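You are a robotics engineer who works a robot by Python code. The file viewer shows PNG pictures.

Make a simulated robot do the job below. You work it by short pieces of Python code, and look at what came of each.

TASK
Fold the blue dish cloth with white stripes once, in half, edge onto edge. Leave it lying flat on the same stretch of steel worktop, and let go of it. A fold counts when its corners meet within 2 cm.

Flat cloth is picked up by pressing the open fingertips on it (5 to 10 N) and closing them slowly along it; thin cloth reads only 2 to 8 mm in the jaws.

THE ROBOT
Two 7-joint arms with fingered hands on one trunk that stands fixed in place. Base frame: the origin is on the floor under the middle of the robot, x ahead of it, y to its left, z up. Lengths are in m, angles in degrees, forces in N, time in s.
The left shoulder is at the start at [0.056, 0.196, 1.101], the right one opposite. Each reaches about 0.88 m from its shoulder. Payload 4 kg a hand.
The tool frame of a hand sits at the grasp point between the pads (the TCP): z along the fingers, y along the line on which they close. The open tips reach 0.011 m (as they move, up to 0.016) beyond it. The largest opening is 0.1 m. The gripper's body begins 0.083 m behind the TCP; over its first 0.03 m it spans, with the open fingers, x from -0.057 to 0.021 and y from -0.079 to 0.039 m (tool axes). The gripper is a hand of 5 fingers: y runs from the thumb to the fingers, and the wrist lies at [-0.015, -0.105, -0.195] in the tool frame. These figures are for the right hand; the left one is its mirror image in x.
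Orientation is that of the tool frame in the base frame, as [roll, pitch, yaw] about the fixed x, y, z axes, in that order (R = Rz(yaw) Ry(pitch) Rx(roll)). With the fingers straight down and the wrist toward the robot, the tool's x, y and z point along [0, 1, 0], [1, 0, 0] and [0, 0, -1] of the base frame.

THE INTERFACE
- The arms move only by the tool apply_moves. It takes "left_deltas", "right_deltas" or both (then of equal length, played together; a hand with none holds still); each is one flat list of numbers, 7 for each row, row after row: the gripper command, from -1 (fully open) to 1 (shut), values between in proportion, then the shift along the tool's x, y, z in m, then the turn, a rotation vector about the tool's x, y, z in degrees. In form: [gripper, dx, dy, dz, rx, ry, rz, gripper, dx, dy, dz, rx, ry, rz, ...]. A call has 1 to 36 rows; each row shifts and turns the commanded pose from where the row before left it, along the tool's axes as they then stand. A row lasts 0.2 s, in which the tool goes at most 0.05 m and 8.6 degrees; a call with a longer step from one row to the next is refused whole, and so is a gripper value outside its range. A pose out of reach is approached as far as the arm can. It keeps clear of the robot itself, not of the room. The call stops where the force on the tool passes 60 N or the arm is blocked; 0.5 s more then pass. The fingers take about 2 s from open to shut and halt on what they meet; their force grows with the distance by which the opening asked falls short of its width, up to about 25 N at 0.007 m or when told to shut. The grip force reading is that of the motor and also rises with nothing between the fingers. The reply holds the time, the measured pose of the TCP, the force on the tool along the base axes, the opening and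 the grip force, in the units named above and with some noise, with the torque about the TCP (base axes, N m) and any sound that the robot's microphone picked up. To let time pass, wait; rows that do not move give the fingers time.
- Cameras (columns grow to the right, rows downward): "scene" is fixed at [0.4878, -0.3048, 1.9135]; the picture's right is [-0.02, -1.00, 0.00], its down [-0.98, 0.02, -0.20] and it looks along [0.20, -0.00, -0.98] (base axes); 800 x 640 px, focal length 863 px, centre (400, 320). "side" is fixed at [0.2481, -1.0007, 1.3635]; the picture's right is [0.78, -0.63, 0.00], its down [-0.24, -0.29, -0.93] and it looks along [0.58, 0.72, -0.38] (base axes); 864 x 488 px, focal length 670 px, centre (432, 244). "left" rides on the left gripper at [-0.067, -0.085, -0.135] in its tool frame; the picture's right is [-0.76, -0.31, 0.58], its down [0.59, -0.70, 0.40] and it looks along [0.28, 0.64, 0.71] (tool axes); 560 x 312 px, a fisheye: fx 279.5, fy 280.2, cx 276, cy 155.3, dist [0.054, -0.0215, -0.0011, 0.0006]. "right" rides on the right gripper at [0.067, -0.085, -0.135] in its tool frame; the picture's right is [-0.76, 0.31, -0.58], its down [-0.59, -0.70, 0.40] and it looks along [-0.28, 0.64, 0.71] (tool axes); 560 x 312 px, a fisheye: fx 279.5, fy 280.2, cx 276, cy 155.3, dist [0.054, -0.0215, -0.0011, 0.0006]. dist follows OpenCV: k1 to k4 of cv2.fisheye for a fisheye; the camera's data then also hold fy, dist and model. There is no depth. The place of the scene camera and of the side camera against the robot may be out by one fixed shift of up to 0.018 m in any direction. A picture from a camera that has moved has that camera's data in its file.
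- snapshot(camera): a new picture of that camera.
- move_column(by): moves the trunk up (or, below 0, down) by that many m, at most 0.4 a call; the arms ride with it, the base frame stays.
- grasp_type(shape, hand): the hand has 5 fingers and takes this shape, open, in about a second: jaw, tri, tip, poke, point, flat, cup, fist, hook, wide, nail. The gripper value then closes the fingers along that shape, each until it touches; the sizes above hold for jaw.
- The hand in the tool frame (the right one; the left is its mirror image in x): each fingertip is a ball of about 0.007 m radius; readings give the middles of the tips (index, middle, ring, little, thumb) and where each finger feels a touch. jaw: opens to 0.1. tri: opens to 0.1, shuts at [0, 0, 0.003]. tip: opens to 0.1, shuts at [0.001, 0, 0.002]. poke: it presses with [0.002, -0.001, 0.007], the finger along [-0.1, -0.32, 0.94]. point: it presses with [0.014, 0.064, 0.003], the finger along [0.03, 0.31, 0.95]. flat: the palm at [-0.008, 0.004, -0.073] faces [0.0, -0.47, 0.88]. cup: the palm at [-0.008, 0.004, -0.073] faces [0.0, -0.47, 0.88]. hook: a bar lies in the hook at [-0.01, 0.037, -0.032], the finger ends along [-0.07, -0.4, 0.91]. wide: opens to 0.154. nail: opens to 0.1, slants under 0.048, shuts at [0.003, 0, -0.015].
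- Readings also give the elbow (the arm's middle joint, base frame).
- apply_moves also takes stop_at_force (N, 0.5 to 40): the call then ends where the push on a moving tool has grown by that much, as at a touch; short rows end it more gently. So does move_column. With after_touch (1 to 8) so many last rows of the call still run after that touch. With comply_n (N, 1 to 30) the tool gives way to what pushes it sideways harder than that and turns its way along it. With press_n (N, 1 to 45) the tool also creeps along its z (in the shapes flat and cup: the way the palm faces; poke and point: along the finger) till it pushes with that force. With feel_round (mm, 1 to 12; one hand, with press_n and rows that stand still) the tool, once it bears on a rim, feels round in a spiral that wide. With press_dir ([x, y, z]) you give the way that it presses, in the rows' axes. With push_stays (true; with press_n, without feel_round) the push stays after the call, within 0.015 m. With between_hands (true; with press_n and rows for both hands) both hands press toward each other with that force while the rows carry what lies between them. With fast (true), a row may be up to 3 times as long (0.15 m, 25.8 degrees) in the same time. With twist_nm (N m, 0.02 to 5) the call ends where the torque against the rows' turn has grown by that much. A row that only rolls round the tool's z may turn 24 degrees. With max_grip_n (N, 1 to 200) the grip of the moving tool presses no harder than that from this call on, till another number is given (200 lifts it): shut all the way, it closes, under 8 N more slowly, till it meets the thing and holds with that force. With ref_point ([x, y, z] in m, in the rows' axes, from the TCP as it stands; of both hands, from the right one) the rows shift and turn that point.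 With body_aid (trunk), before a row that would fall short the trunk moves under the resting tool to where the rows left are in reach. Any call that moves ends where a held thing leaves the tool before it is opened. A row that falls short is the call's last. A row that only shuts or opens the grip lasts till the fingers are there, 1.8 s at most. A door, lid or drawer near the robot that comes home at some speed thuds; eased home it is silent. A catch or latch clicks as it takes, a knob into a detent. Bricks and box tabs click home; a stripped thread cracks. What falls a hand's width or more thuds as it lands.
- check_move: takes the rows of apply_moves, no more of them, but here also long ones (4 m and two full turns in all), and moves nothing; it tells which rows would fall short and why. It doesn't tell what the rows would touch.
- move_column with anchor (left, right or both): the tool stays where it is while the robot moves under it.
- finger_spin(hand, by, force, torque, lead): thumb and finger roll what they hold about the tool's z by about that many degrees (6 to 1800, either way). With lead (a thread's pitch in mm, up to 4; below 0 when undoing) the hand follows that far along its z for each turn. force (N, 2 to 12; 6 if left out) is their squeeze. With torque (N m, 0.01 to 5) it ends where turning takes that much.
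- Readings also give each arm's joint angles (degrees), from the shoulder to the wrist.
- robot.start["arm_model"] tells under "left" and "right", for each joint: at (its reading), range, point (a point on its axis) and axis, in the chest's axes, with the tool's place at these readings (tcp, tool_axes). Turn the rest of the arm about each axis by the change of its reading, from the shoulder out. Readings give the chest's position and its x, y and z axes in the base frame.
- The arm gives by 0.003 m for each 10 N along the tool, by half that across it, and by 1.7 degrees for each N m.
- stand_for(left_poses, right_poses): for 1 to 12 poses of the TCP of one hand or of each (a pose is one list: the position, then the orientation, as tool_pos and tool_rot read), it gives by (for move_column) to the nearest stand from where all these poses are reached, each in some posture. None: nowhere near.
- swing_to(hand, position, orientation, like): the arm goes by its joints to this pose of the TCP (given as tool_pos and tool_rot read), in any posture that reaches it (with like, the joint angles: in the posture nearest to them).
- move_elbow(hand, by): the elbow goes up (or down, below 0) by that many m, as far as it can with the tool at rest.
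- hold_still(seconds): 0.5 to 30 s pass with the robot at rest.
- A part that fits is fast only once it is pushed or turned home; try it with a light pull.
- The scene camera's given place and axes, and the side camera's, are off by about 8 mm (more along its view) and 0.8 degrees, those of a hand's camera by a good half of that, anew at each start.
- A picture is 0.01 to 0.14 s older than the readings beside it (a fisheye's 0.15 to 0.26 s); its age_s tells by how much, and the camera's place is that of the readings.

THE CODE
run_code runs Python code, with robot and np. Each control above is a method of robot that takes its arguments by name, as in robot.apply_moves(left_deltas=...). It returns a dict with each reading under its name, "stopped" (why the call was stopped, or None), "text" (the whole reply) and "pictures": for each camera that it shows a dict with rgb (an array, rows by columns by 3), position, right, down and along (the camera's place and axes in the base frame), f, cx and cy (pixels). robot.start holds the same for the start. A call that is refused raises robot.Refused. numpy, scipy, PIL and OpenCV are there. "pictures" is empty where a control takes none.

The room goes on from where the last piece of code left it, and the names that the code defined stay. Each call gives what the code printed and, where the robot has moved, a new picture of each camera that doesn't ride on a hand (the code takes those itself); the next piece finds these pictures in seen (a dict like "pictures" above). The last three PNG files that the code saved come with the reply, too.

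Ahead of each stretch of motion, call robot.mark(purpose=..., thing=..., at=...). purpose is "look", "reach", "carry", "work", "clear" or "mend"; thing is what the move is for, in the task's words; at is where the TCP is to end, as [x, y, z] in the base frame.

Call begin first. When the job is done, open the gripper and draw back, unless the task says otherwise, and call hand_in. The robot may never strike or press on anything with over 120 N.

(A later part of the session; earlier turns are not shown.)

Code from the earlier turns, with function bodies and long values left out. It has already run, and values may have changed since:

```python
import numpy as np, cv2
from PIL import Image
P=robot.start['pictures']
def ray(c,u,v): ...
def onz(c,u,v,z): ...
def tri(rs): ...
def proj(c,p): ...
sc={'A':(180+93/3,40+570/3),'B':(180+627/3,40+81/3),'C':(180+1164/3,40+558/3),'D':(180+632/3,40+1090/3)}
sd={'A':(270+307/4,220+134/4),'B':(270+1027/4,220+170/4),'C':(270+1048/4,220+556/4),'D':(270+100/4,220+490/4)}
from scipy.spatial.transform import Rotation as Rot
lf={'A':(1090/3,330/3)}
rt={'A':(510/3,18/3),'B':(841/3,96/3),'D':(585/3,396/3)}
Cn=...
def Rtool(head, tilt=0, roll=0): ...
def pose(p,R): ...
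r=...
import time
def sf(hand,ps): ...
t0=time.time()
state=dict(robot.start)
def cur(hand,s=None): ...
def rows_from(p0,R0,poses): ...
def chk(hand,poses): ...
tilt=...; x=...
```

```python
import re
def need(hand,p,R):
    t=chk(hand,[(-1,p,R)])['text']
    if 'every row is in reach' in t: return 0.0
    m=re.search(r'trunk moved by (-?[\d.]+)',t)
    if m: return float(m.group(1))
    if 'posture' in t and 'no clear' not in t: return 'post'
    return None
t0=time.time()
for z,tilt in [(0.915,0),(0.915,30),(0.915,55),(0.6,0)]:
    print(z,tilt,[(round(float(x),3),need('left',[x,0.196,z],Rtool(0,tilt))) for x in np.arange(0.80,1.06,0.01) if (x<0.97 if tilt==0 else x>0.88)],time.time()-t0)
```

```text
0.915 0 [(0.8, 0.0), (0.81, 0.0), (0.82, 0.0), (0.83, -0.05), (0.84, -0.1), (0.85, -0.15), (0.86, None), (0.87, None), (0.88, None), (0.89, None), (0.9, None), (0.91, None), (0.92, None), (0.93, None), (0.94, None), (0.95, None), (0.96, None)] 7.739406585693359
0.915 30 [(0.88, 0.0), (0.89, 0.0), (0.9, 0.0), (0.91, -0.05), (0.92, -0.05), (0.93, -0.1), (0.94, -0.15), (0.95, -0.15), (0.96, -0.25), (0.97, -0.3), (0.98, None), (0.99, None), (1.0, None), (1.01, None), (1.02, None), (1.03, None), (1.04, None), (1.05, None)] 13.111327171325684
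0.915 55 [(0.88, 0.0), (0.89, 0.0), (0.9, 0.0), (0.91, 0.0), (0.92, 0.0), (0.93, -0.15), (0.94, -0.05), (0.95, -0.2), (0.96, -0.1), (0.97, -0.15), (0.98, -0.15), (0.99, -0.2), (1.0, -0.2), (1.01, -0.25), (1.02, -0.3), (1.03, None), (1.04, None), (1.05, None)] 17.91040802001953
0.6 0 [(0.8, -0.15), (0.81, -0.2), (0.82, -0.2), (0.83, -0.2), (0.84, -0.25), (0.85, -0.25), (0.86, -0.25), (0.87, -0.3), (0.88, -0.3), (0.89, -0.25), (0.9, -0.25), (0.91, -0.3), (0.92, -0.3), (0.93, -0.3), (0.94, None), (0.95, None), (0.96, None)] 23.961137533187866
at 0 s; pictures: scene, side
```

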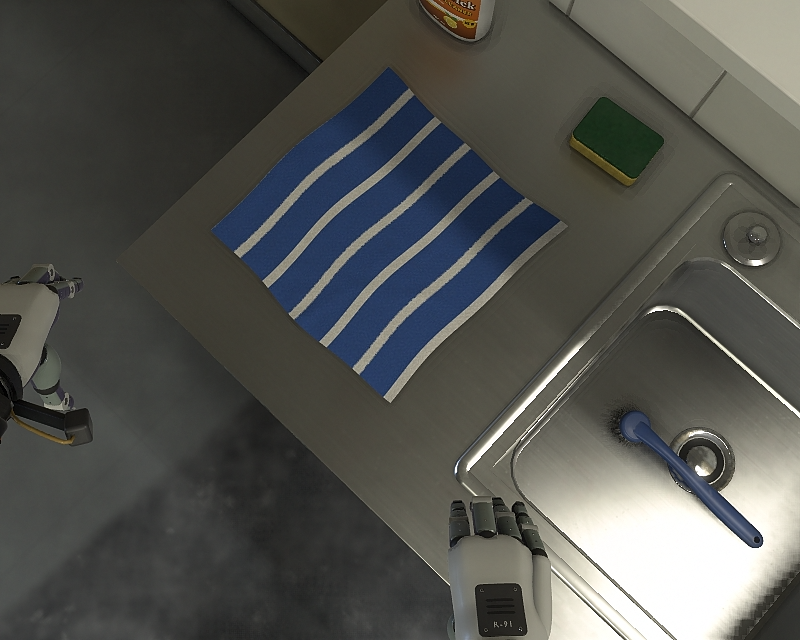

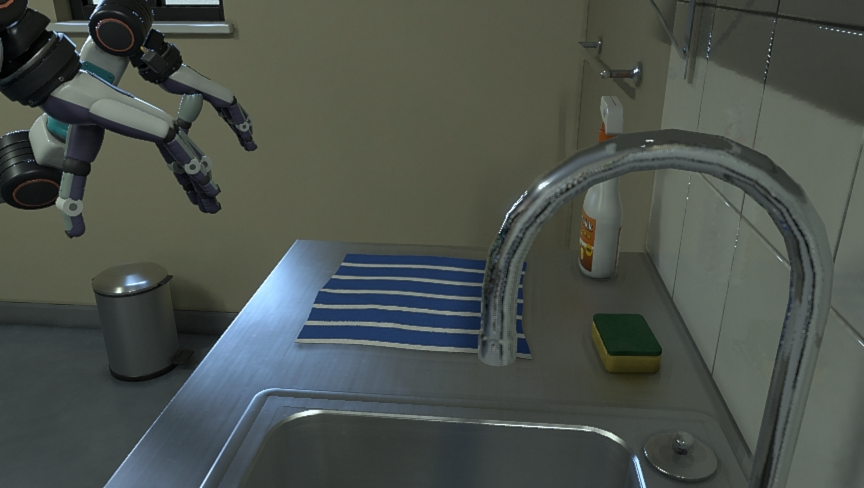

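```python
from scipy.optimize import least_squares
AM=robot.start['arm_model']
def fk(hand,q,s=None):
    s=s or state
    m=AM[hand]; Rc=np.array(s['chest axes']).T; pc=np.array(s['chest position'])
    R=np.eye(3); t=np.zeros(3); pts=[]
    for i in range(7):
        a=np.array(m['axis'][i]); a/=np.linalg.norm(a); p=np.array(m['point'][i])
        pts.append(pc+Rc@(R@p+t))
        Ri=Rot.from_rotvec(a*np.radians(q[i]-m['at'][i])).as_matrix()
        t=R@(p-Ri@p)+t; R=R@Ri
    return pc+Rc@(R@np.array(m['tcp'])+t),Rc@R@np.array(m['tool_axes']).T,np.array(pts)
for h in ['left','right']:
    p,R,pts=fk(h,state[h+'_joint angles']); print(p.round(4),Rot.from_matrix(R).as_euler('xyz',degrees=True).round(1),pts[3].round(4))
def ik(hand,p,R,q0,elbow_z=None):
    rg=np.array(AM[hand]['range'])
    def f(q):
        p1,R1,pts=fk(hand,q)
        r=[*(p1-p)*1000,*Rot.from_matrix(R.T@R1).as_rotvec(degrees=True)*3,*((q-q0)*0.003)]
        if elbow_z is not None: r.append((pts[3][2]-elbow_z)*100)
        return r
    s=least_squares(f,np.clip(q0,rg[:,0]+.1,rg[:,1]-.1),bounds=(rg[:,0],rg[:,1]))
    p1,R1,pts=fk(hand,s.x)
    return s.x,np.linalg.norm(p1-p),np.linalg.norm(Rot.from_matrix(R.T@R1).as_rotvec(degrees=True)),pts
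# worktop frame
e1=onz(P['scene'],117,262,0.9145); e2=onz(P['scene'],447,583,0.9145); e3=onz(P['scene'],388,0,0.9145)
V=(e2-e1)/np.linalg.norm(e2-e1); U=np.array([-V[1],V[0],0]); print(U,V,(e3-e1)/np.linalg.norm(e3-e1),np.degrees(np.arctan2(U[1],U[0])))
SH=np.array([0.001,-0.013,0])
O=e1+SH; O[2]=0
def W(u,v,z): return O+u*U+v*V+np.array([0,0,z])
def uv(p): 
    p=np.array(p,float); return np.array([(p-O)@U,(p-O)@V,p[2]])
for k in 'ABCD': print(k,uv(onz(P['scene'],*sc[k],0.9145)+SH).round(4))
print('sink rim',uv(onz(P['scene'],470,450,0.9145)+SH),uv(onz(P['scene'],715,180,0.9145)+SH))
for head in [-46,-30,-15]:
  print('head',head)
  for (u,v,z,tl) in [(0.14,0.325,0.97,0),(0.14,0.325,0.915,0),(0.075,0.39,0.92,0),(0.035,0.39,1.01,0),(0.035,0.39,1.01,15),(0.19,0.39,0.925,0),(0.19,0.39,0.925,25)]:
    for ez in [1.0,1.08]:
        q,ep,er,pts=ik('right',W(u,v,z),Rtool(head,tl),np.array(state['right_joint angles']),ez)
        print((u,v,z,tl),q.round(0),round(ep,4),round(er,1),uv(pts[3]).round(3))
```

```text
[ 0.6292 -0.0037  1.0994] [1.80e+02 1.00e-01 8.99e+01] [0.4001 0.1957 1.0661]
[ 0.4067 -0.3752  1.1488] [-180.    -0.    89.9] [ 0.1646 -0.5233  1.0893]
[ 0.71177154 -0.70241104  0.        ] [-0.70241104 -0.71177154  0.        ] [ 0.71455403 -0.69958026  0.        ] -44.62076392591424
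A [0.105  0.0531 0.9145]
B [0.4065 0.0627 0.9145]
C [0.4041 0.3625 0.9145]
D [0.102  0.3543 0.9145]
sink rim [0.12564687 0.457147   0.9145    ] [0.57119894 0.45429041 0.9145    ]
head -46
(0.14, 0.325, 0.97, 0) [  71.   38.  -38.   92.   27. -113.   64.] 0.0 0.0 [-0.03   0.602  1.   ]
(0.14, 0.325, 0.97, 0) [  89.   48.  -68.   92.   47. -102.   79.] 0.0 0.0 [-0.012  0.64   1.08 ]
(0.14, 0.325, 0.915, 0) [  70.   43.  -49.   93.   32. -105.   72.] 0.0 0.0 [-0.027  0.63   1.   ]
(0.14, 0.325, 0.915, 0) [ 90.  50. -79.  93.  49. -94.  85.] 0.0 0.0 [-0.012  0.651  1.08 ]
(0.075, 0.39, 0.92, 0) [  64.   54.  -46.  115.   39. -112.   81.] 0.0 0.0 [-0.031  0.699  1.   ]
(0.075, 0.39, 0.92, 0) [  88.   61.  -77.  115.   51. -101.   93.] 0.0 0.0 [-0.02   0.718  1.08 ]
(0.035, 0.39, 1.01, 0) [  92.   58.  -65.  119.   58. -115.   92.] 0.0011 0.7 [-0.016  0.7    1.096]
(0.035, 0.39, 1.01, 0) [  93.   58.  -67.  119.   59. -115.   93.] 0.0002 0.2 [-0.015  0.699  1.101]
(0.035, 0.39, 1.01, 15) [  98.   59.  -78.  127.   46. -115.   98.] 0.0016 1.1 [-0.016  0.702  1.112]
(0.035, 0.39, 1.01, 15) [ 100.   58.  -81.  127.   47. -115.   99.] 0.0006 0.4 [-0.016  0.7    1.119]
(0.19, 0.39, 0.925, 0) [  66.   50.  -40.   92.   33. -100.   63.] 0.0 0.0 [-0.028  0.675  1.   ]
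(0.19, 0.39, 0.925, 0) [ 89.  58. -75.  92.  50. -89.  76.] 0.0 0.0 [-0.016  0.702  1.08 ]
(0.19, 0.39, 0.925, 25) [ 63.  56. -53. 106.  12. -94.  79.] 0.0 0.0 [-0.033  0.71   1.   ]
(0.19, 0.39, 0.925, 25) [ 90.  61. -89. 106.  24. -89.  94.] 0.0 0.0 [-0.019  0.717  1.08 ]
head -30
(0.14, 0.325, 0.97, 0) [  69.   42.  -37.   95.   34. -104.   52.] 0.0 0.0 [-0.027  0.629  1.   ]
(0.14, 0.325, 0.97, 0) [ 89.  53. -68.  95.  52. -92.  65.] 0.0 0.0 [-0.013  0.668  1.08 ]
(0.14, 0.325, 0.915, 0) [ 68.  47. -47.  96.  38. -95.  59.] 0.0 0.0 [-0.027  0.657  1.   ]
(0.14, 0.325, 0.915, 0) [ 90.  55. -79.  96.  52. -83.  71.] 0.0 0.0 [-0.014  0.678  1.08 ]
(0.075, 0.39, 0.92, 0) [  60.   58.  -41.  117.   43. -101.   68.] 0.0 0.0 [-0.037  0.727  1.   ]
(0.075, 0.39, 0.92, 0) [ 87.  66. -75. 117.  52. -89.  78.] 0.0 0.0 [-0.027  0.747  1.08 ]
(0.035, 0.39, 1.01, 0) [  72.   55.  -40.  121.   51. -115.   70.] 0.0005 0.3 [-0.022  0.699  1.036]
(0.035, 0.39, 1.01, 0) [  85.   61.  -57.  121.   58. -108.   76.] 0.0 0.0 [-0.02  0.72  1.08]
(0.035, 0.39, 1.01, 15) [  63.   54.  -36.  131.   33. -115.   68.] 0.0001 0.0 [-0.03   0.702  1.004]
(0.035, 0.39, 1.01, 15) [  85.   64.  -63.  131.   43. -105.   81.] 0.0 0.0 [-0.024  0.736  1.08 ]
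(0.19, 0.39, 0.925, 0) [ 63.  53. -37.  93.  40. -91.  49.] 0.0 0.0 [-0.031  0.699  1.   ]
(0.19, 0.39, 0.925, 0) [ 88.  62. -74.  93.  54. -79.  61.] 0.0 0.0 [-0.021  0.726  1.08 ]
(0.19, 0.39, 0.925, 25) [ 55.  63. -45. 110.  18. -77.  69.] 0.0 0.0 [-0.045  0.755  1.   ]
(0.19, 0.39, 0.925, 25) [ 88.  69. -87. 110.  24. -72.  84.] 0.0 0.0 [-0.032  0.762  1.08 ]
head -15
(0.14, 0.325, 0.97, 0) [ 68.  45. -35.  95.  42. -96.  39.] 0.0 0.0 [-0.027  0.649  1.   ]
(0.14, 0.325, 0.97, 0) [ 88.  56. -67.  95.  57. -82.  51.] 0.0 0.0 [-0.015  0.688  1.08 ]
(0.14, 0.325, 0.915, 0) [ 66.  50. -44.  96.  45. -86.  45.] 0.0 0.0 [-0.028  0.676  1.   ]
(0.14, 0.325, 0.915, 0) [ 89.  58. -78.  96.  56. -74.  56.] 0.0 0.0 [-0.016  0.699  1.08 ]
(0.075, 0.39, 0.92, 0) [ 55.  61. -36. 117.  48. -91.  53.] 0.0 0.0 [-0.043  0.75   1.   ]
(0.075, 0.39, 0.92, 0) [ 85.  70. -73. 117.  56. -79.  63.] 0.0 0.0 [-0.035  0.77   1.08 ]
(0.035, 0.39, 1.01, 0) [  62.   52.  -26.  121.   51. -112.   51.] 0.0 0.0 [-0.031  0.698  1.   ]
(0.035, 0.39, 1.01, 0) [ 83.  65. -54. 121.  62. -97.  61.] 0.0 0.0 [-0.027  0.747  1.08 ]
(0.035, 0.39, 1.01, 15) [  56.   59.  -26.  132.   41. -101.   57.] 0.0 0.0 [-0.041  0.742  1.   ]
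(0.035, 0.39, 1.01, 15) [ 81.  71. -58. 132.  48. -89.  69.] 0.0 0.0 [-0.038  0.779  1.08 ]
(0.19, 0.39, 0.925, 0) [ 61.  56. -34.  92.  48. -84.  34.] 0.0 0.0 [-0.034  0.714  1.   ]
(0.19, 0.39, 0.925, 0) [ 87.  65. -73.  92.  61. -70.  44.] 0.0 0.0 [-0.025  0.742  1.08 ]
(0.19, 0.39, 0.925, 25) [ 46.  67. -35. 110.  27. -60.  55.] 0.0 0.0 [-0.058  0.787  1.   ]
(0.19, 0.39, 0.925, 25) [ 84.  75. -83. 110.  28. -53.  72.] 0.0 0.0 [-0.046  0.796  1.08 ]
at 0 s; pictures: none, as the robot has not moved
```

```python
def projN(c,Pw):
    q=Pw-np.array(c['position']); x,y,z=q@np.array(c['right']),q@np.array(c['down']),q@np.array(c['along'])
    if c.get('model')=='fisheye':
        r=np.hypot(x,y)+1e-12; th=np.arctan2(r,z); k=c['dist']
        td=th*(1+k[0]*th**2+k[1]*th**4+k[2]*th**6+k[3]*th**8)
        return c['cx']+c['f']*td*x/r,c['cy']+c['fy']*td*y/r
    return c['cx']+c['f']*x/z,c['cy']+c['f']*y/z
def ortho(c,z,shift=np.zeros(3),ur=(-0.03,0.47),vr=(-0.02,0.48),res=0.0008,grid=0.05,gain=1.4):
    us=np.arange(ur[1],ur[0],-res); vs=np.arange(vr[0],vr[1],res)
    vv,uu=np.meshgrid(vs,us)
    Pw=O+uu[...,None]*U+vv[...,None]*V+np.array([0,0,z])-shift
    mx,my=projN(c,Pw)
    im=cv2.remap(np.ascontiguousarray(c['rgb']),(mx-0.5).astype(np.float32),(my-0.5).astype(np.float32),cv2.INTER_CUBIC)
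    im=np.clip(im*gain,0,255).astype(np.uint8)
    if grid:
        ov=im.copy()
        for g in np.arange(-0.2,0.7,grid):
            y=int(round((ur[1]-g)/res)); x=int(round((g-vr[0])/res))
            cv2.line(ov,(0,y),(im.shape[1],y),(255,255,0),1); cv2.line(ov,(x,0),(x,im.shape[0]),(255,255,0),1)
        im=cv2.addWeighted(ov,0.3,im,0.7,0)
        for g in np.arange(-0.2,0.7,grid):
            y=int(round((ur[1]-g)/res)); x=int(round((g-vr[0])/res))
            cv2.putText(im,f'{g:.2f}',(2,y-2),0,0.35,(255,255,0)); cv2.putText(im,f'{g:.2f}',(x+2,10),0,0.35,(255,255,0))
    return im
a=np.hstack([ortho(P['scene'],0.9145,SH),ortho(P['side'],0.9145,SH)])
b=np.hstack([ortho(P['left'],0.907),ortho(P['right'],0.909)])
Image.fromarray(np.vstack([a,b])).save('ortho.png')
```

```text
at 0 s; pictures: ortho.png
```

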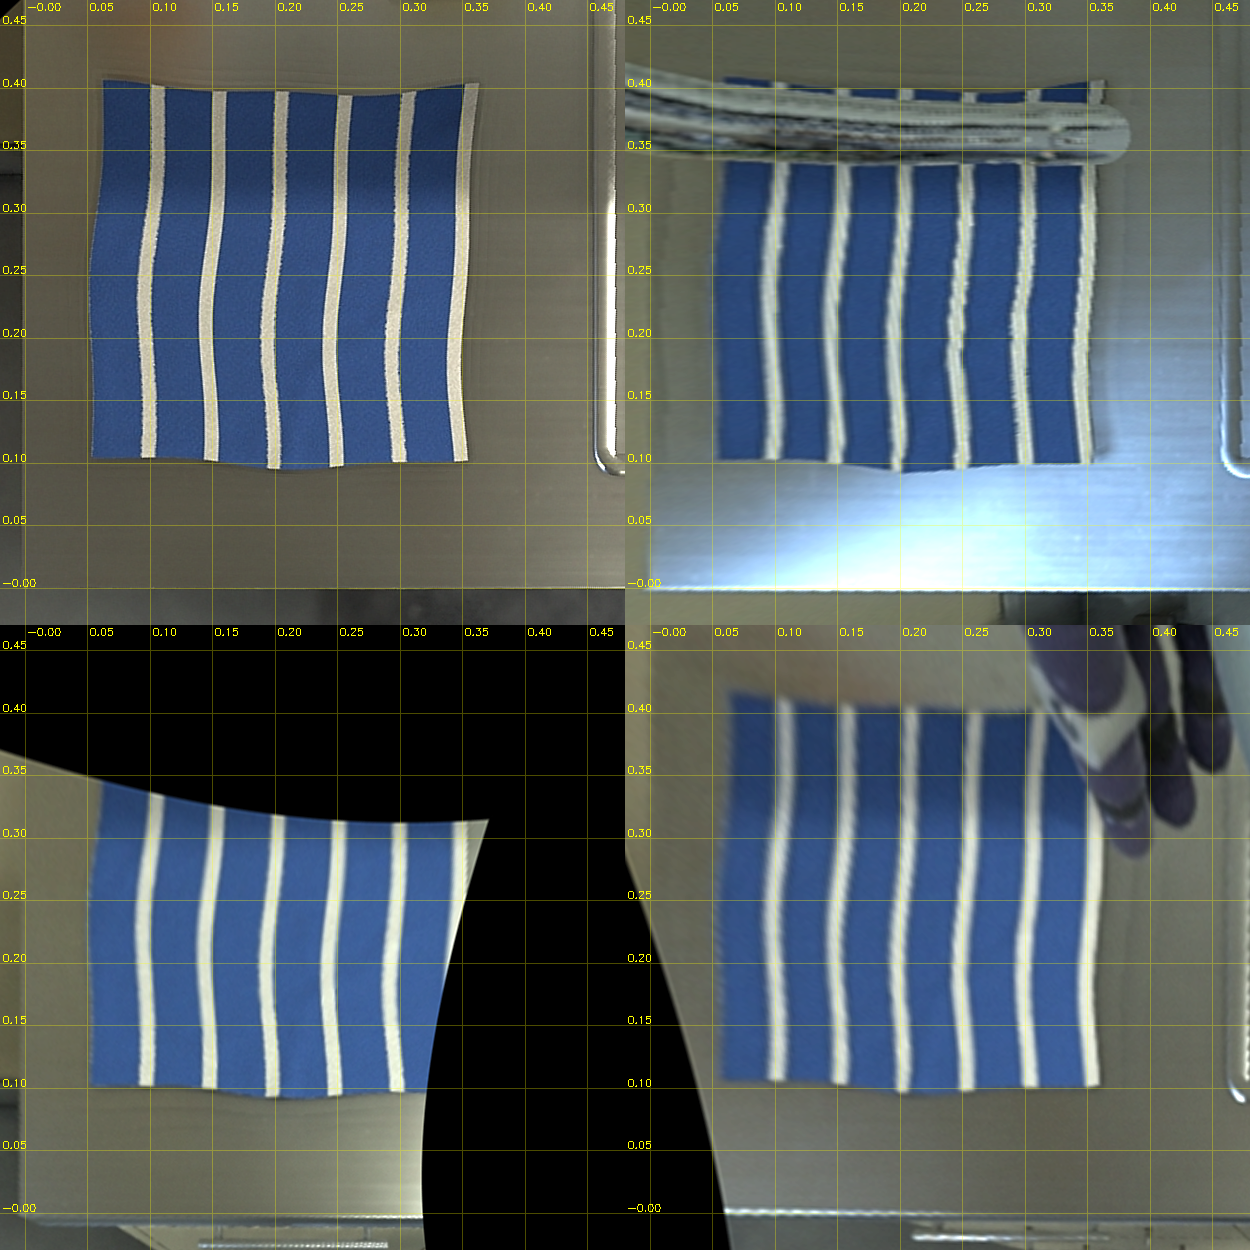

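```python
from scipy.spatial.transform import Slerp
HU=np.degrees(np.arctan2(U[1],U[0]))
def ease(n): 
    t=np.arange(1,n+1)/n; return t*t*(3-2*t)
def seg(p0,R0,g0,p1,R1,g1,n,via=None,s=None):
    s=ease(n) if s is None else s
    sl=Slerp([0,1],Rot.from_matrix([R0,R1]))
    out=[]
    for t in s:
        p=(1-t)*p0+t*p1 if via is None else (1-t)**2*p0+2*t*(1-t)*via+t*t*p1
        out.append((g0+(g1-g0)*t,p,sl(min(1,t)).as_matrix()))
    return out
def minnorm(hand,q,poses,verbose=True):
    q=np.array(q,float); rg=np.array(AM[hand]['range'])
    for g,p,R in poses:
        for it in range(8):
            p1,R1,pts=fk(hand,q)
            e=np.r_[p-p1,Rot.from_matrix(R@R1.T).as_rotvec()*0.2]
            J=np.zeros((6,7))
            for i in range(7):
                dq=q.copy(); dq[i]+=0.01; p2,R2,_=fk(hand,dq)
                J[:,i]=np.r_[p2-p1,Rot.from_matrix(R2@R1.T).as_rotvec()*0.2]/0.01
            q=np.clip(q+J.T@np.linalg.solve(J@J.T+1e-9*np.eye(6),e),rg[:,0],rg[:,1])
        p1,R1,pts=fk(hand,q)
        if verbose: print(uv(p).round(3),q.round(0),'elbow',uv(pts[3]).round(3),'err',round(np.linalg.norm(p1-p),4))
    return q
pR=W(0.13,0.325,0.975); RR=Rtool(-36,0)
pathR=seg(*cur('right'),-1,pR,RR,0.25,12)
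q=minnorm('right',state['right_joint angles'],pathR[1::2])
q=minnorm('right',q,[(0,W(0.13,0.325,0.915),RR),(0,W(0.07,0.335,0.915),RR),(0,W(0.04,0.335,0.97),RR),(0,W(0.03,0.335,1.0),RR),(0,W(0.1,0.335,1.0),Rtool(-36,10)),(0,W(0.17,0.335,0.925),Rtool(-36,25))])
pL=W(0.115,0.085,0.99); RL=Rtool(-38,33)
pathL=seg(*cur('left'),-1,pL,RL,0.25,12)
q=minnorm('left',state['left_joint angles'],pathL[1::2])
q=minnorm('left',q,[(0,W(0.135,0.085,0.93),RL),(0,W(0.1,0.09,0.922),Rtool(-38,16)),(0,W(0.06,0.095,0.915),Rtool(-38,0)),(0,W(0.03,0.095,1.0),Rtool(-38,10)),(0,W(0.1,0.095,1.0),Rtool(-38,25)),(0,W(0.16,0.095,0.925),Rtool(-38,35))])
print(robot.check_move(left_deltas=rows_from(*cur('left'),pathL),right_deltas=rows_from(*cur('right'),pathR))['text'])
```

```text
[0.027 0.515 1.134] [  73.   72.  -15.  118.   82. -112.   35.] elbow [-0.047  0.798  1.083] err 0.0
[0.048 0.477 1.102] [  72.   67.  -21.  118.   72. -111.   41.] elbow [-0.036  0.771  1.069] err 0.0
[0.074 0.428 1.061] [  72.   60.  -29.  115.   59. -110.   49.] elbow [-0.026  0.73   1.049] err 0.0
[0.101 0.378 1.02 ] [  72.   52.  -36.  108.   47. -109.   55.] elbow [-0.021  0.684  1.031] err 0.0
[0.122 0.34  0.988] [  73.   46.  -41.  100.   39. -108.   59.] elbow [-0.021  0.645  1.02 ] err 0.0
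[0.13  0.325 0.975] [  73.   44.  -43.   96.   36. -107.   61.] elbow [-0.023  0.63   1.016] err 0.0
[0.13  0.325 0.915] [  66.   45.  -44.   97.   34. -101.   64.] elbow [-0.03   0.644  0.989] err 0.0
[0.07  0.335 0.915] [  63.   46.  -44.  110.   34. -108.   71.] elbow [-0.034  0.656  0.979] err 0.0
[0.04  0.335 0.97 ] [  71.   45.  -45.  114.   40. -115.   74.] elbow [-0.024  0.64   1.009] err 0.0071
[0.03  0.335 1.   ] [  79.   46.  -50.  114.   47. -115.   78.] elbow [-0.017  0.639  1.042] err 0.0114
[0.1   0.335 1.   ] [  79.   50.  -54.  110.   36. -107.   72.] elbow [-0.016  0.661  1.046] err 0.0
[0.17  0.335 0.925] [ 69.  54. -61. 106.  15. -88.  78.] elbow [-0.027  0.69   1.011] err 0.0
[-0.069  0.107  1.089] [  85.    3.  -38.   82.   29. -110.   39.] elbow [-0.389  0.128  1.056] err 0.0
[-0.032  0.103  1.069] [ 82.   3. -39.  81.  28. -98.  35.] elbow [-0.392  0.13   1.037] err 0.0
[0.016 0.097 1.044] [ 78.   3. -40.  77.  28. -81.  27.] elbow [-0.394  0.135  1.014] err 0.0
[0.063 0.091 1.018] [ 76.   2. -40.  69.  31. -62.  17.] elbow [-0.391  0.144  1.   ] err 0.0
[0.1   0.087 0.998] [ 76.  -0. -40.  59.  38. -47.   4.] elbow [-0.382  0.154  0.998] err 0.0
[0.115 0.085 0.99 ] [ 76.  -2. -41.  54.  43. -42.  -3.] elbow [-0.376  0.16   1.002] err 0.0
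[0.135 0.085 0.93 ] [ 75.  -6. -41.  42.  48. -32. -11.] elbow [-0.363  0.18   0.996] err 0.0
[0.1   0.09  0.922] [ 80.  -6. -43.  42.  46. -52.  -6.] elbow [-0.357  0.176  1.022] err 0.0
[0.06  0.095 0.915] [ 85.  -8. -45.  35.  48. -67.  -6.] elbow [-0.346  0.181  1.053] err 0.0
[0.03  0.095 1.   ] [ 82.   3. -43.  63.  47. -73.   4.] elbow [-0.391  0.132  1.032] err 0.0
[0.1   0.095 1.   ] [ 80.  -2. -42.  54.  44. -52.  -0.] elbow [-0.372  0.157  1.022] err 0.0
[0.16  0.095 0.925] [ 79. -11. -41.  29.  56. -25. -21.] elbow [-0.34   0.204  1.019] err 0.0
every row is in reach
left fingertips at the last pose, as now bent (base frame): [[0.819, -0.159, 1.02], [0.833, -0.148, 1.018], [0.842, -0.134, 1.022], [0.839, -0.112, 1.037], [0.749, -0.097, 0.956]]
right fingertips at the last pose, as now bent (base frame): [[0.677, -0.335, 0.976], [0.669, -0.35, 0.972], [0.659, -0.363, 0.976], [0.647, -0.373, 0.997], [0.582, -0.273, 0.973]]
at 0 s; pictures: scene, side
```

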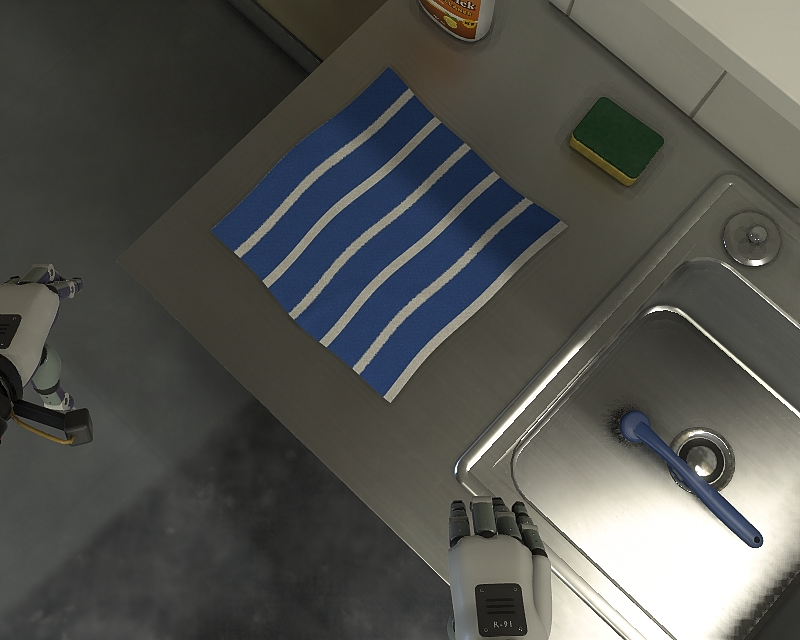

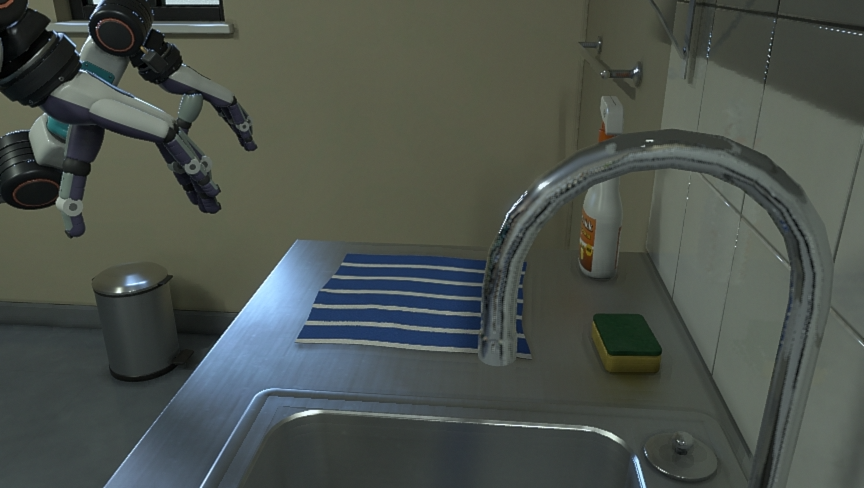

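```python
THING='blue dish cloth with white stripes'
def show(r):
    global state
    state.update({k:v for k,v in r.items() if k not in('pictures',)})
    print('stopped:',r['stopped'],'t',r.get('t'))
    for h in ['left','right']:
        if h+'_tool_pos' in r:
            print(h,'uv',uv(r[h+'_tool_pos']).round(4),'rot',r[h+'_tool_rot'],'F',r[h+'_ft_force'],'T',r[h+'_torque'],'gap',r[h+'_finger_gap'],'grip',r[h+'_grip_force'],'\n   q',r[h+'_joint angles'],'elbow',uv(r[h+'_elbow']).round(3),'\n   tips',r[h+'_fingertips'])
    print('chest',r.get('chest position'))
    ex={k:v for k,v in r.items() if k not in robot.start}
    if ex: print(ex)
RR=Rtool(-36,0); pR0=W(0.115,0.335,1.02)
q,ep,er,pts=ik('right',pR0,RR,np.array(state['right_joint angles']),1.10)
print(q.round(1),ep,er,uv(pts[3]))
robot.mark(purpose='reach',thing=THING,at=[float(x) for x in pR0])
r=robot.swing_to(hand='right',position=[float(x) for x in pR0],orientation=pose(pR0,RR)[3:],like=[float(x) for x in q])
show(r)
```

```text
[  93.5   51.6  -66.2   98.3   53.2 -102.4   71.1] 1.4939738923567062e-07 6.4625903845138e-05 [-0.01178076  0.66119856  1.09997651]
stopped: None t 2.3
left uv [-0.0837  0.1092  1.097 ] rot [179.9, 0.0, 89.9] F [-0.5, 0.5, -0.1] T [0.01, 0.02, -0.02] gap 0.0998 grip 0.1 
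   q [87.0, 2.9, -37.5, 82.2, 29.3, -114.5, 40.8] elbow [-0.389  0.129  1.064] 
   tips [[-0.006, 0.0548, -0.0002], [0.0107, 0.0573, 0.0039], [0.0278, 0.0576, 0.0002], [0.043, 0.0526, -0.0212], [-0.0001, -0.0583, 0.0032]]
right uv [0.1156 0.3347 1.0188] rot [-179.9, 0.0, 54.1] F [0.2, 0.0, -0.2] T [0.02, 0.02, -0.01] gap 0.0999 grip 0.1 
   q [95.0, 51.8, -67.9, 97.9, 54.3, -101.7, 71.4] elbow [-0.013  0.664  1.103] 
   tips [[0.006, 0.0551, 0.0], [-0.0103, 0.0569, 0.0031], [-0.0274, 0.0568, 0.0005], [-0.0427, 0.0534, -0.0205], [0.0001, -0.058, 0.0036]]
chest [0.038, 0.0, 1.1038]
at 2 s; pictures: scene, side
```

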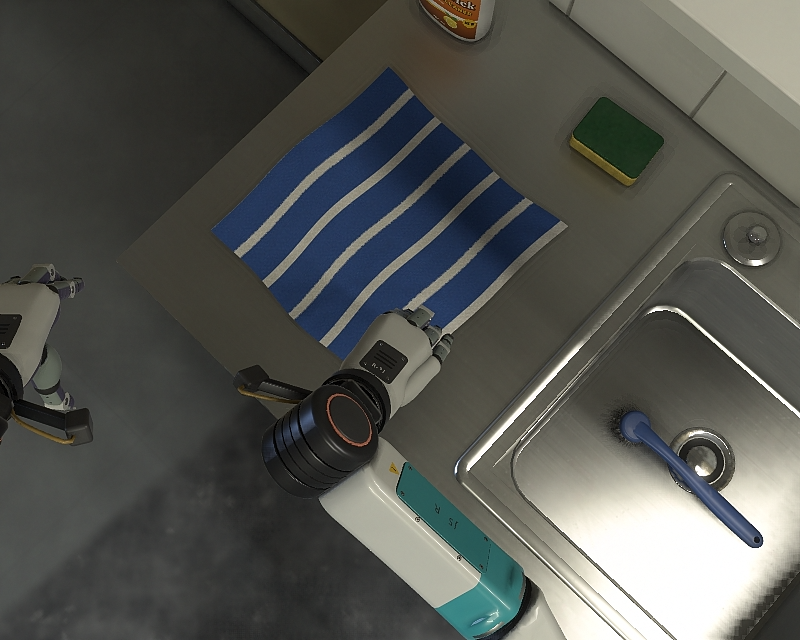

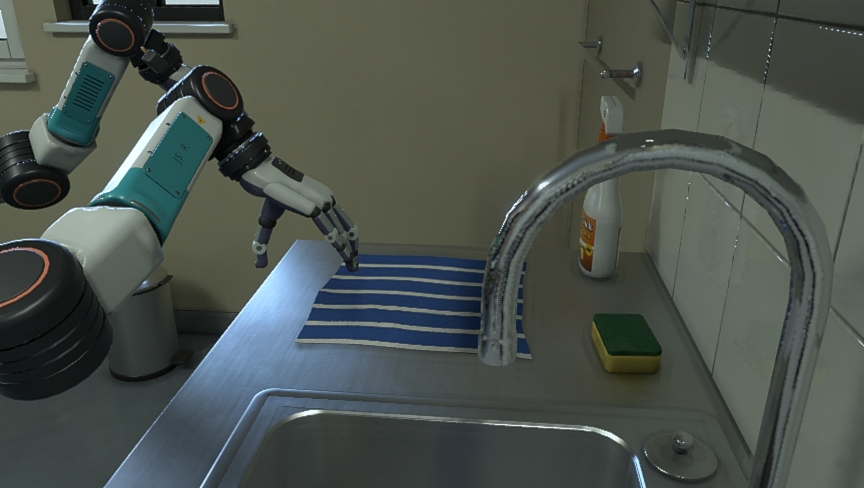

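```python
def snap(c): return robot.snapshot(camera=c)['pictures'][c]
def up(c,name,k=3,gain=1.3,box=None):
    im=Image.fromarray(np.clip(c['rgb']*gain,0,255).astype(np.uint8))
    if box: im=im.crop(box)
    im.resize((int(im.width*k),int(im.height*k)),Image.LANCZOS).save(name)
R1=snap('right'); S1=dict(seen)
G=0.2
pR=W(0.13,0.328,0.96); pL=W(0.125,0.082,0.975); RL=Rtool(-40,30)
pathR=seg(*cur('right'),-1,pR,RR,G,10)
pathL=seg(*cur('left'),-1,pL,RL,G,10,via=W(0.08,0.088,1.06))
dl=rows_from(*cur('left'),pathL); dr=rows_from(*cur('right'),pathR)
print(np.abs(np.array(dl).reshape(-1,7)).max(0))
t=robot.check_move(left_deltas=dl,right_deltas=dr)['text']; print(t)
if 'every row is in reach' in t:
    robot.mark(purpose='reach',thing=THING,at=[float(x) for x in pL])
    r=robot.apply_moves(left_deltas=dl,right_deltas=dr); show(r)
    cmd={'left':(pL,RL),'right':(pR,RR)}
    R2=snap('right'); L2=snap('left')
    up(R1,'r1.png',2); up(R2,'r2.png'); up(L2,'l2.png')
```

```text
[0.9664     0.01765717 0.02949642 0.02588441 4.24330323 1.55030928
 5.76570217]
every row is in reach
left fingertips at the last pose, as now bent (base frame): [[0.829, -0.166, 1.003], [0.842, -0.155, 1.0], [0.852, -0.141, 1.004], [0.851, -0.12, 1.02], [0.758, -0.099, 0.944]]
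right fingertips at the last pose, as now bent (base frame): [[0.675, -0.338, 0.961], [0.667, -0.353, 0.957], [0.657, -0.366, 0.961], [0.645, -0.376, 0.982], [0.58, -0.276, 0.958]]
stopped: None t 5.5
left uv [0.1232 0.0823 0.9753] rot [150.4, 0.1, 50.3] F [-0.3, 1.0, -0.4] T [0.01, 0.0, -0.01] gap 0.0403 grip 0.0 
   q [82.7, -1.4, -51.0, 44.5, 57.1, -38.4, -6.6] elbow [-0.369  0.158  1.036] 
   tips [[-0.0059, 0.0268, 0.0046], [0.0118, 0.0272, 0.0035], [0.0277, 0.0278, 0.0013], [0.0417, 0.0282, -0.0112], [0.0004, -0.0279, 0.0027]]
right uv [0.1299 0.3277 0.9591] rot [-179.9, 0.0, 54.1] F [-0.6, -0.7, 0.2] T [0.02, -0.02, 0.0] gap 0.0406 grip 0.1 
   q [90.3, 52.3, -71.2, 96.7, 51.2, -94.7, 73.2] elbow [-0.011  0.664  1.08 ] 
   tips [[0.0058, 0.0271, 0.0042], [-0.011, 0.0273, 0.0038], [-0.0271, 0.0284, 0.0005], [-0.0428, 0.0287, -0.0111], [0.0, -0.0282, 0.003]]
chest [0.0376, -0.0001, 1.1008]
{"left joints allow a turn about the tool's z of": [10.0, -80.0], "right joints allow a turn about the tool's z of": [110.0, -150.0]}
at 6 s; pictures: scene, side, r1.png, r2.png, l2.png
```

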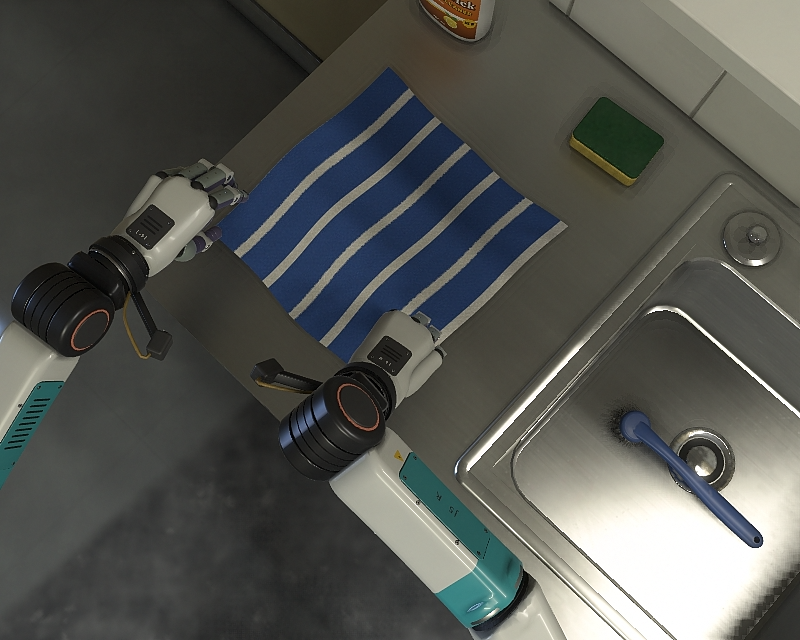

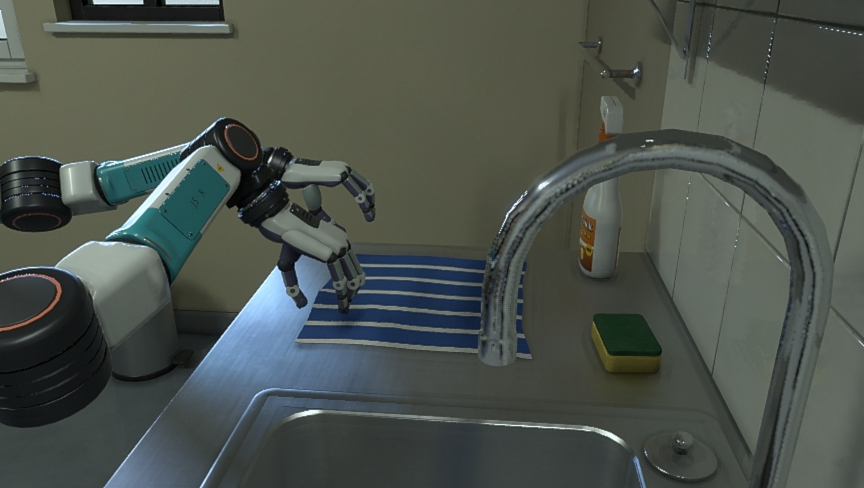

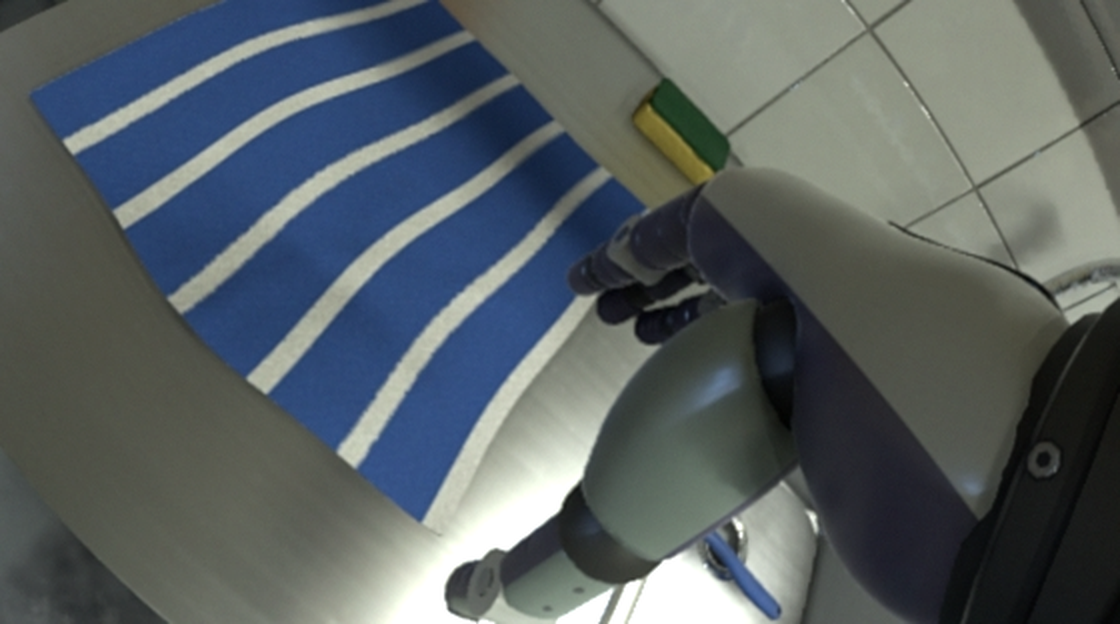

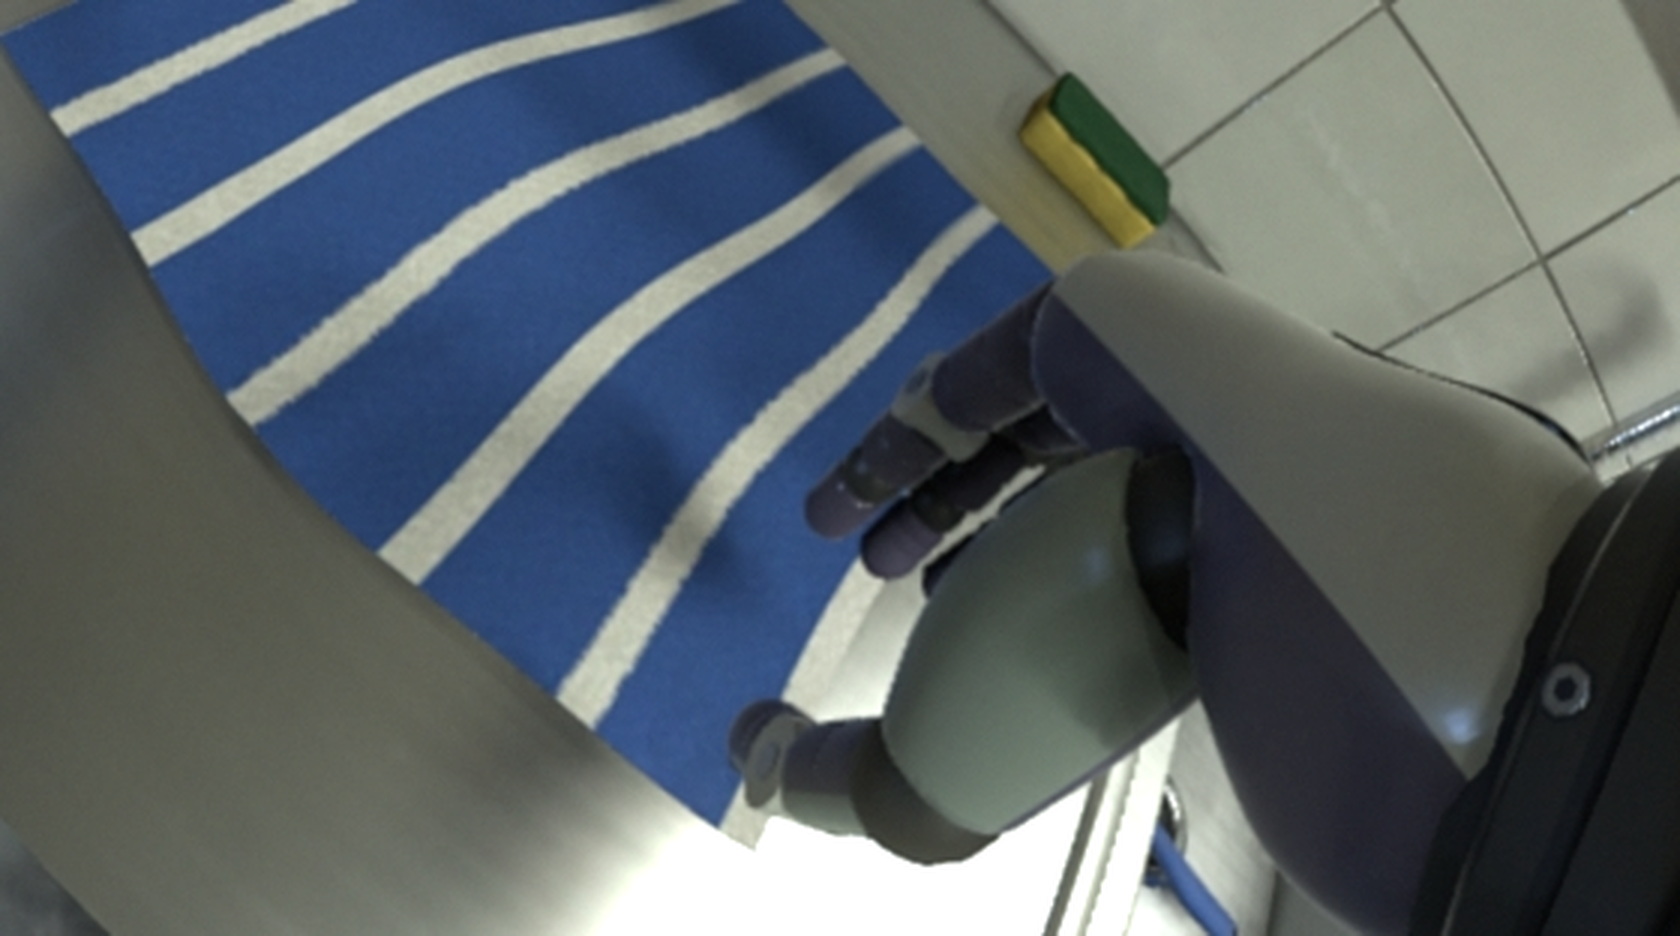

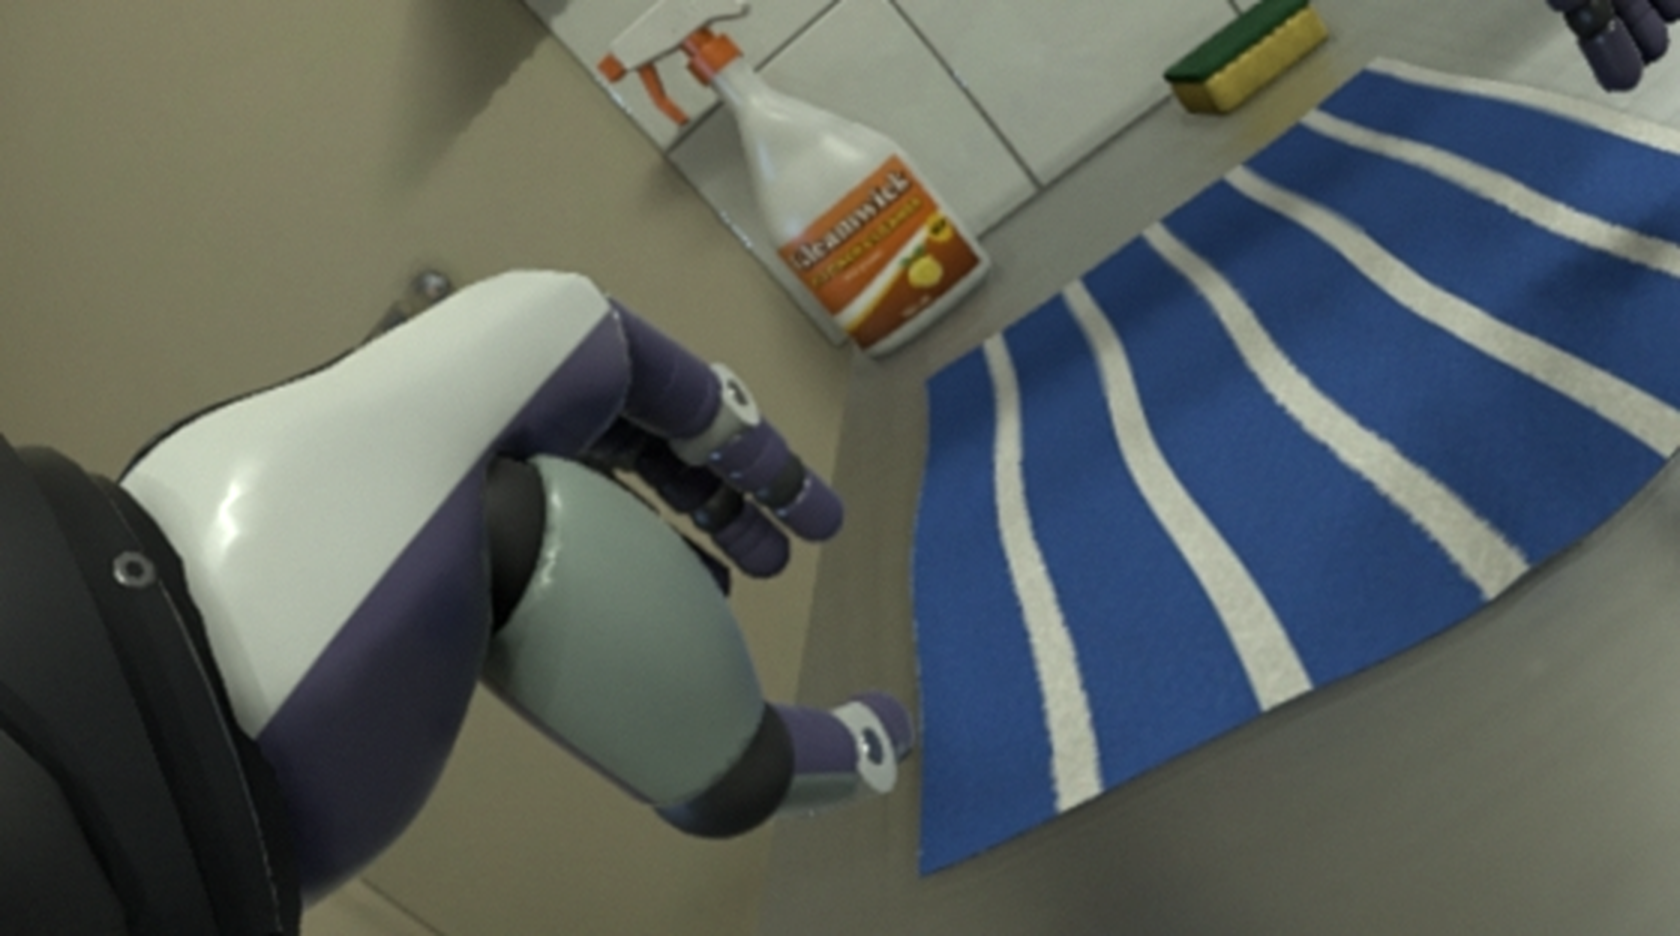

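```python
names=['A']+[f'n{i}{s}' for i in range(1,6) for s in 'ab']+['n6a','D']
fnames=['B']+[f'f{i}{s}' for i in range(1,6) for s in 'ab']+['f6a','C']
def mk(ns,pts,k,off=(0,0)): return {n:(off[0]+p[0]/k,off[1]+p[1]/k) for n,p in zip(ns,pts) if p is not None}
obs=[]
o=mk(names,[(93,570),(162,634),(180,654),(247,723),(264,742),(325,820),(342,839),(418,905),(440,922),(518,985),(538,1004),(611,1071),(632,1090)],3,(180,40))
o.update(mk(fnames,[(627,81),(688,144),(705,165),(766,229),(785,246),(856,307),(875,326),(943,393),(962,411),(1038,473),(1060,488),(1142,541),(1164,558)],3,(180,40)))
obs.append(('scene',P['scene'],o))
o=mk(names,[(307,134),(288,170),(283,183),(253,220),(246,233),(207,275),(199,287),(175,336),(169,351),(149,403),(140,420),(108,475),(100,490)],4,(270,220)); o.update(mk(['B','C'],[(1027,170),(1048,556)],4,(270,220)))
obs.append(('side',P['side'],o))
o=mk(names,[(0,37),(50,110),(70,137),(130,235),(152,267),(226,395),(256,427),(377,552),(417,585),(555,695),(597,727),(718,826),(753,850)],3)
o.update(mk(['f3a','f3b','f4a','f4b','f5a','f5b'],[(830,47),(848,64),(903,124),(922,143),(985,203),(1002,222)],3))
obs.append(('right',R2,o))
obs.append(('right',R1,mk(names,[(30,95),(62,140),(72,155),(112,210),(124,229),(166,297),(182,314),(247,377),(267,394),(336,452),(357,467),(421,522),(440,535)],2)))
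obs.append(('right',P['right'],mk(['A','B','D'],[(510,18),(841,96),(585,396)],3)))
o=mk(names,[(921,877),(1059,813),(1103,791),(1264,712),(1314,688),(1489,600),(1531,565),(1669,457)],3)
o.update(mk(fnames,[(927,380),(984,342),(1002,331),(1063,290),(1080,277),(1143,233),(1160,221),(1224,177),(1243,165),(1302,119),(1317,107),(1367,68),(1380,58)],3))
obs.append(('left',L2,o))
obs.append(('left',P['left'],mk(names,[(1090,330),(1163,330),(1189,330),(1269,334),(1296,336),(1383,351),(1410,352),(1500,355),(1527,354),(1615,355),(1642,357)],3)))
def tipw(h,i,s=None):
    p,R=cur(h,s); return p+R@np.array((s or state)[h+'_fingertips'][i])
fixed=[('right',R2,tipw('right',0),(832/3,512/3)),('right',R2,tipw('right',1),(888/3,552/3)),('left',L2,tipw('left',0),(815/3,515/3)),('left',L2,tipw('left',1),(762/3,550/3)),('left',L2,tipw('right',0),(1620/3,68/3))]
cams=['scene','side','right','left']; alln=names+fnames
def corr(c,x):
    M=np.array([c['right'],c['down'],c['along']]).T
    M2=M@Rot.from_rotvec(x[3:],degrees=True).as_matrix()
    d=dict(c); d.update(position=np.array(c['position'])+M@x[:3],right=M2[:,0],down=M2[:,1],along=M2[:,2]); return d
def res(x):
    cx={n:x[6*i:6*i+6] for i,n in enumerate(cams)}; z=x[24]; pts=x[25:].reshape(-1,2); r=[]
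    for n,c,o in obs:
        cc=corr(c,cx[n])
        for k,uv_ in o.items(): r+=list((proj(cc,[*pts[alln.index(k)],z])-uv_)/0.7)
    for n,c,p,uv_ in fixed: r+=list((proj(corr(c,cx[n]),p)-uv_)/1.2)
    for n in cams:
        sp,sr=(0.015,0.7) if n in('scene','side') else (0.003,0.35)
        r+=list(cx[n][:3]/sp)+list(cx[n][3:]/sr)
    return np.array(r)
x0=np.r_[np.zeros(24),0.908,np.array([(onz(P['scene'],*obs[0][2][k],0.9145)+SH)[:2] for k in alln]).ravel()]
s=least_squares(res,x0,x_scale='jac',loss='soft_l1'); x=s.x
print('rms',np.sqrt(np.mean(res(x)**2)),'z',x[24])
CX={n:x[6*i:6*i+6] for i,n in enumerate(cams)}
for n in cams: print(n,CX[n].round(4))
PT={k:np.array([*x[25:].reshape(-1,2)[i],x[24]]) for i,k in enumerate(alln)}
for k in alln: print(k,uv(PT[k]).round(4))
for n,c,p,uv_ in fixed: print(n,proj(corr(c,CX[n]),p)-uv_)
ZT=x[24]
cs=corr(P['scene'],CX['scene'])
print('edge',uv(onz(cs,117,262,ZT)),uv(onz(cs,447,583,ZT)))
for h in ['left','right']: print(h,[uv(tipw(h,i)).round(4) for i in range(5)])
```

```text
rms 0.5065725769108033 z 0.9119044721201135
scene [3.000e-03 9.700e-03 2.000e-04 1.500e-01 7.133e-01 2.114e-01]
side [-0.0008  0.0117 -0.0054  0.1146  0.3474  0.1571]
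right [ 2.000e-04  2.500e-03  1.000e-03  1.063e-01 -3.754e-01 -1.810e-02]
left [ 0.0022  0.0023 -0.0084  0.3184  0.174  -0.4182]
A [0.1015 0.0614 0.9119]
n1a [0.1018 0.0995 0.9119]
n1b [0.1016 0.1111 0.9119]
n2a [0.0996 0.1498 0.9119]
n2b [0.0986 0.1613 0.9119]
n3a [0.0927 0.2004 0.9119]
n3b [0.0928 0.2111 0.9119]
n4a [0.0934 0.2505 0.9119]
n4b [0.0944 0.2618 0.9119]
n5a [0.0969 0.3006 0.9119]
n5b [0.0975 0.3122 0.9119]
n6a [0.0973 0.3499 0.9119]
D [0.0979 0.3608 0.9119]
B [0.4048 0.0709 0.9119]
f1a [0.4012 0.1087 0.9119]
f1b [0.3991 0.1202 0.9119]
f2a [0.3955 0.1582 0.9119]
f2b [0.3954 0.1691 0.9119]
f3a [0.3955 0.2082 0.9119]
f3b [0.3949 0.2195 0.9119]
f4a [0.3921 0.2587 0.9119]
f4b [0.3917 0.2702 0.9119]
f5a [0.3934 0.3107 0.9119]
f5b [0.3946 0.3219 0.9119]
f6a [0.4001 0.3604 0.9119]
C [0.4008 0.3713 0.9119]
right [ 0.24264246 -0.44976783]
right [ 0.33839419 -0.29885019]
left [ 1.41302414 -0.06396338]
left [-0.43748393  1.11202775]
left [ 0.77171463 -0.64916014]
edge [-0.00215279  0.00762159  0.91190447] [-0.00550691  0.54402224  0.91190447]
left [array([0.1492, 0.086 , 0.9845]), array([0.1475, 0.0684, 0.9857]), array([0.1455, 0.0526, 0.9879]), array([0.1385, 0.0391, 0.9989]), array([0.1003, 0.0839, 0.9592])]
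right [array([0.1558, 0.3179, 0.9549]), array([0.1586, 0.3345, 0.9553]), array([0.1621, 0.3502, 0.9586]), array([0.1648, 0.3657, 0.9701]), array([0.102 , 0.332 , 0.9561])]
at 6 s; pictures: none, as the robot has not moved
```

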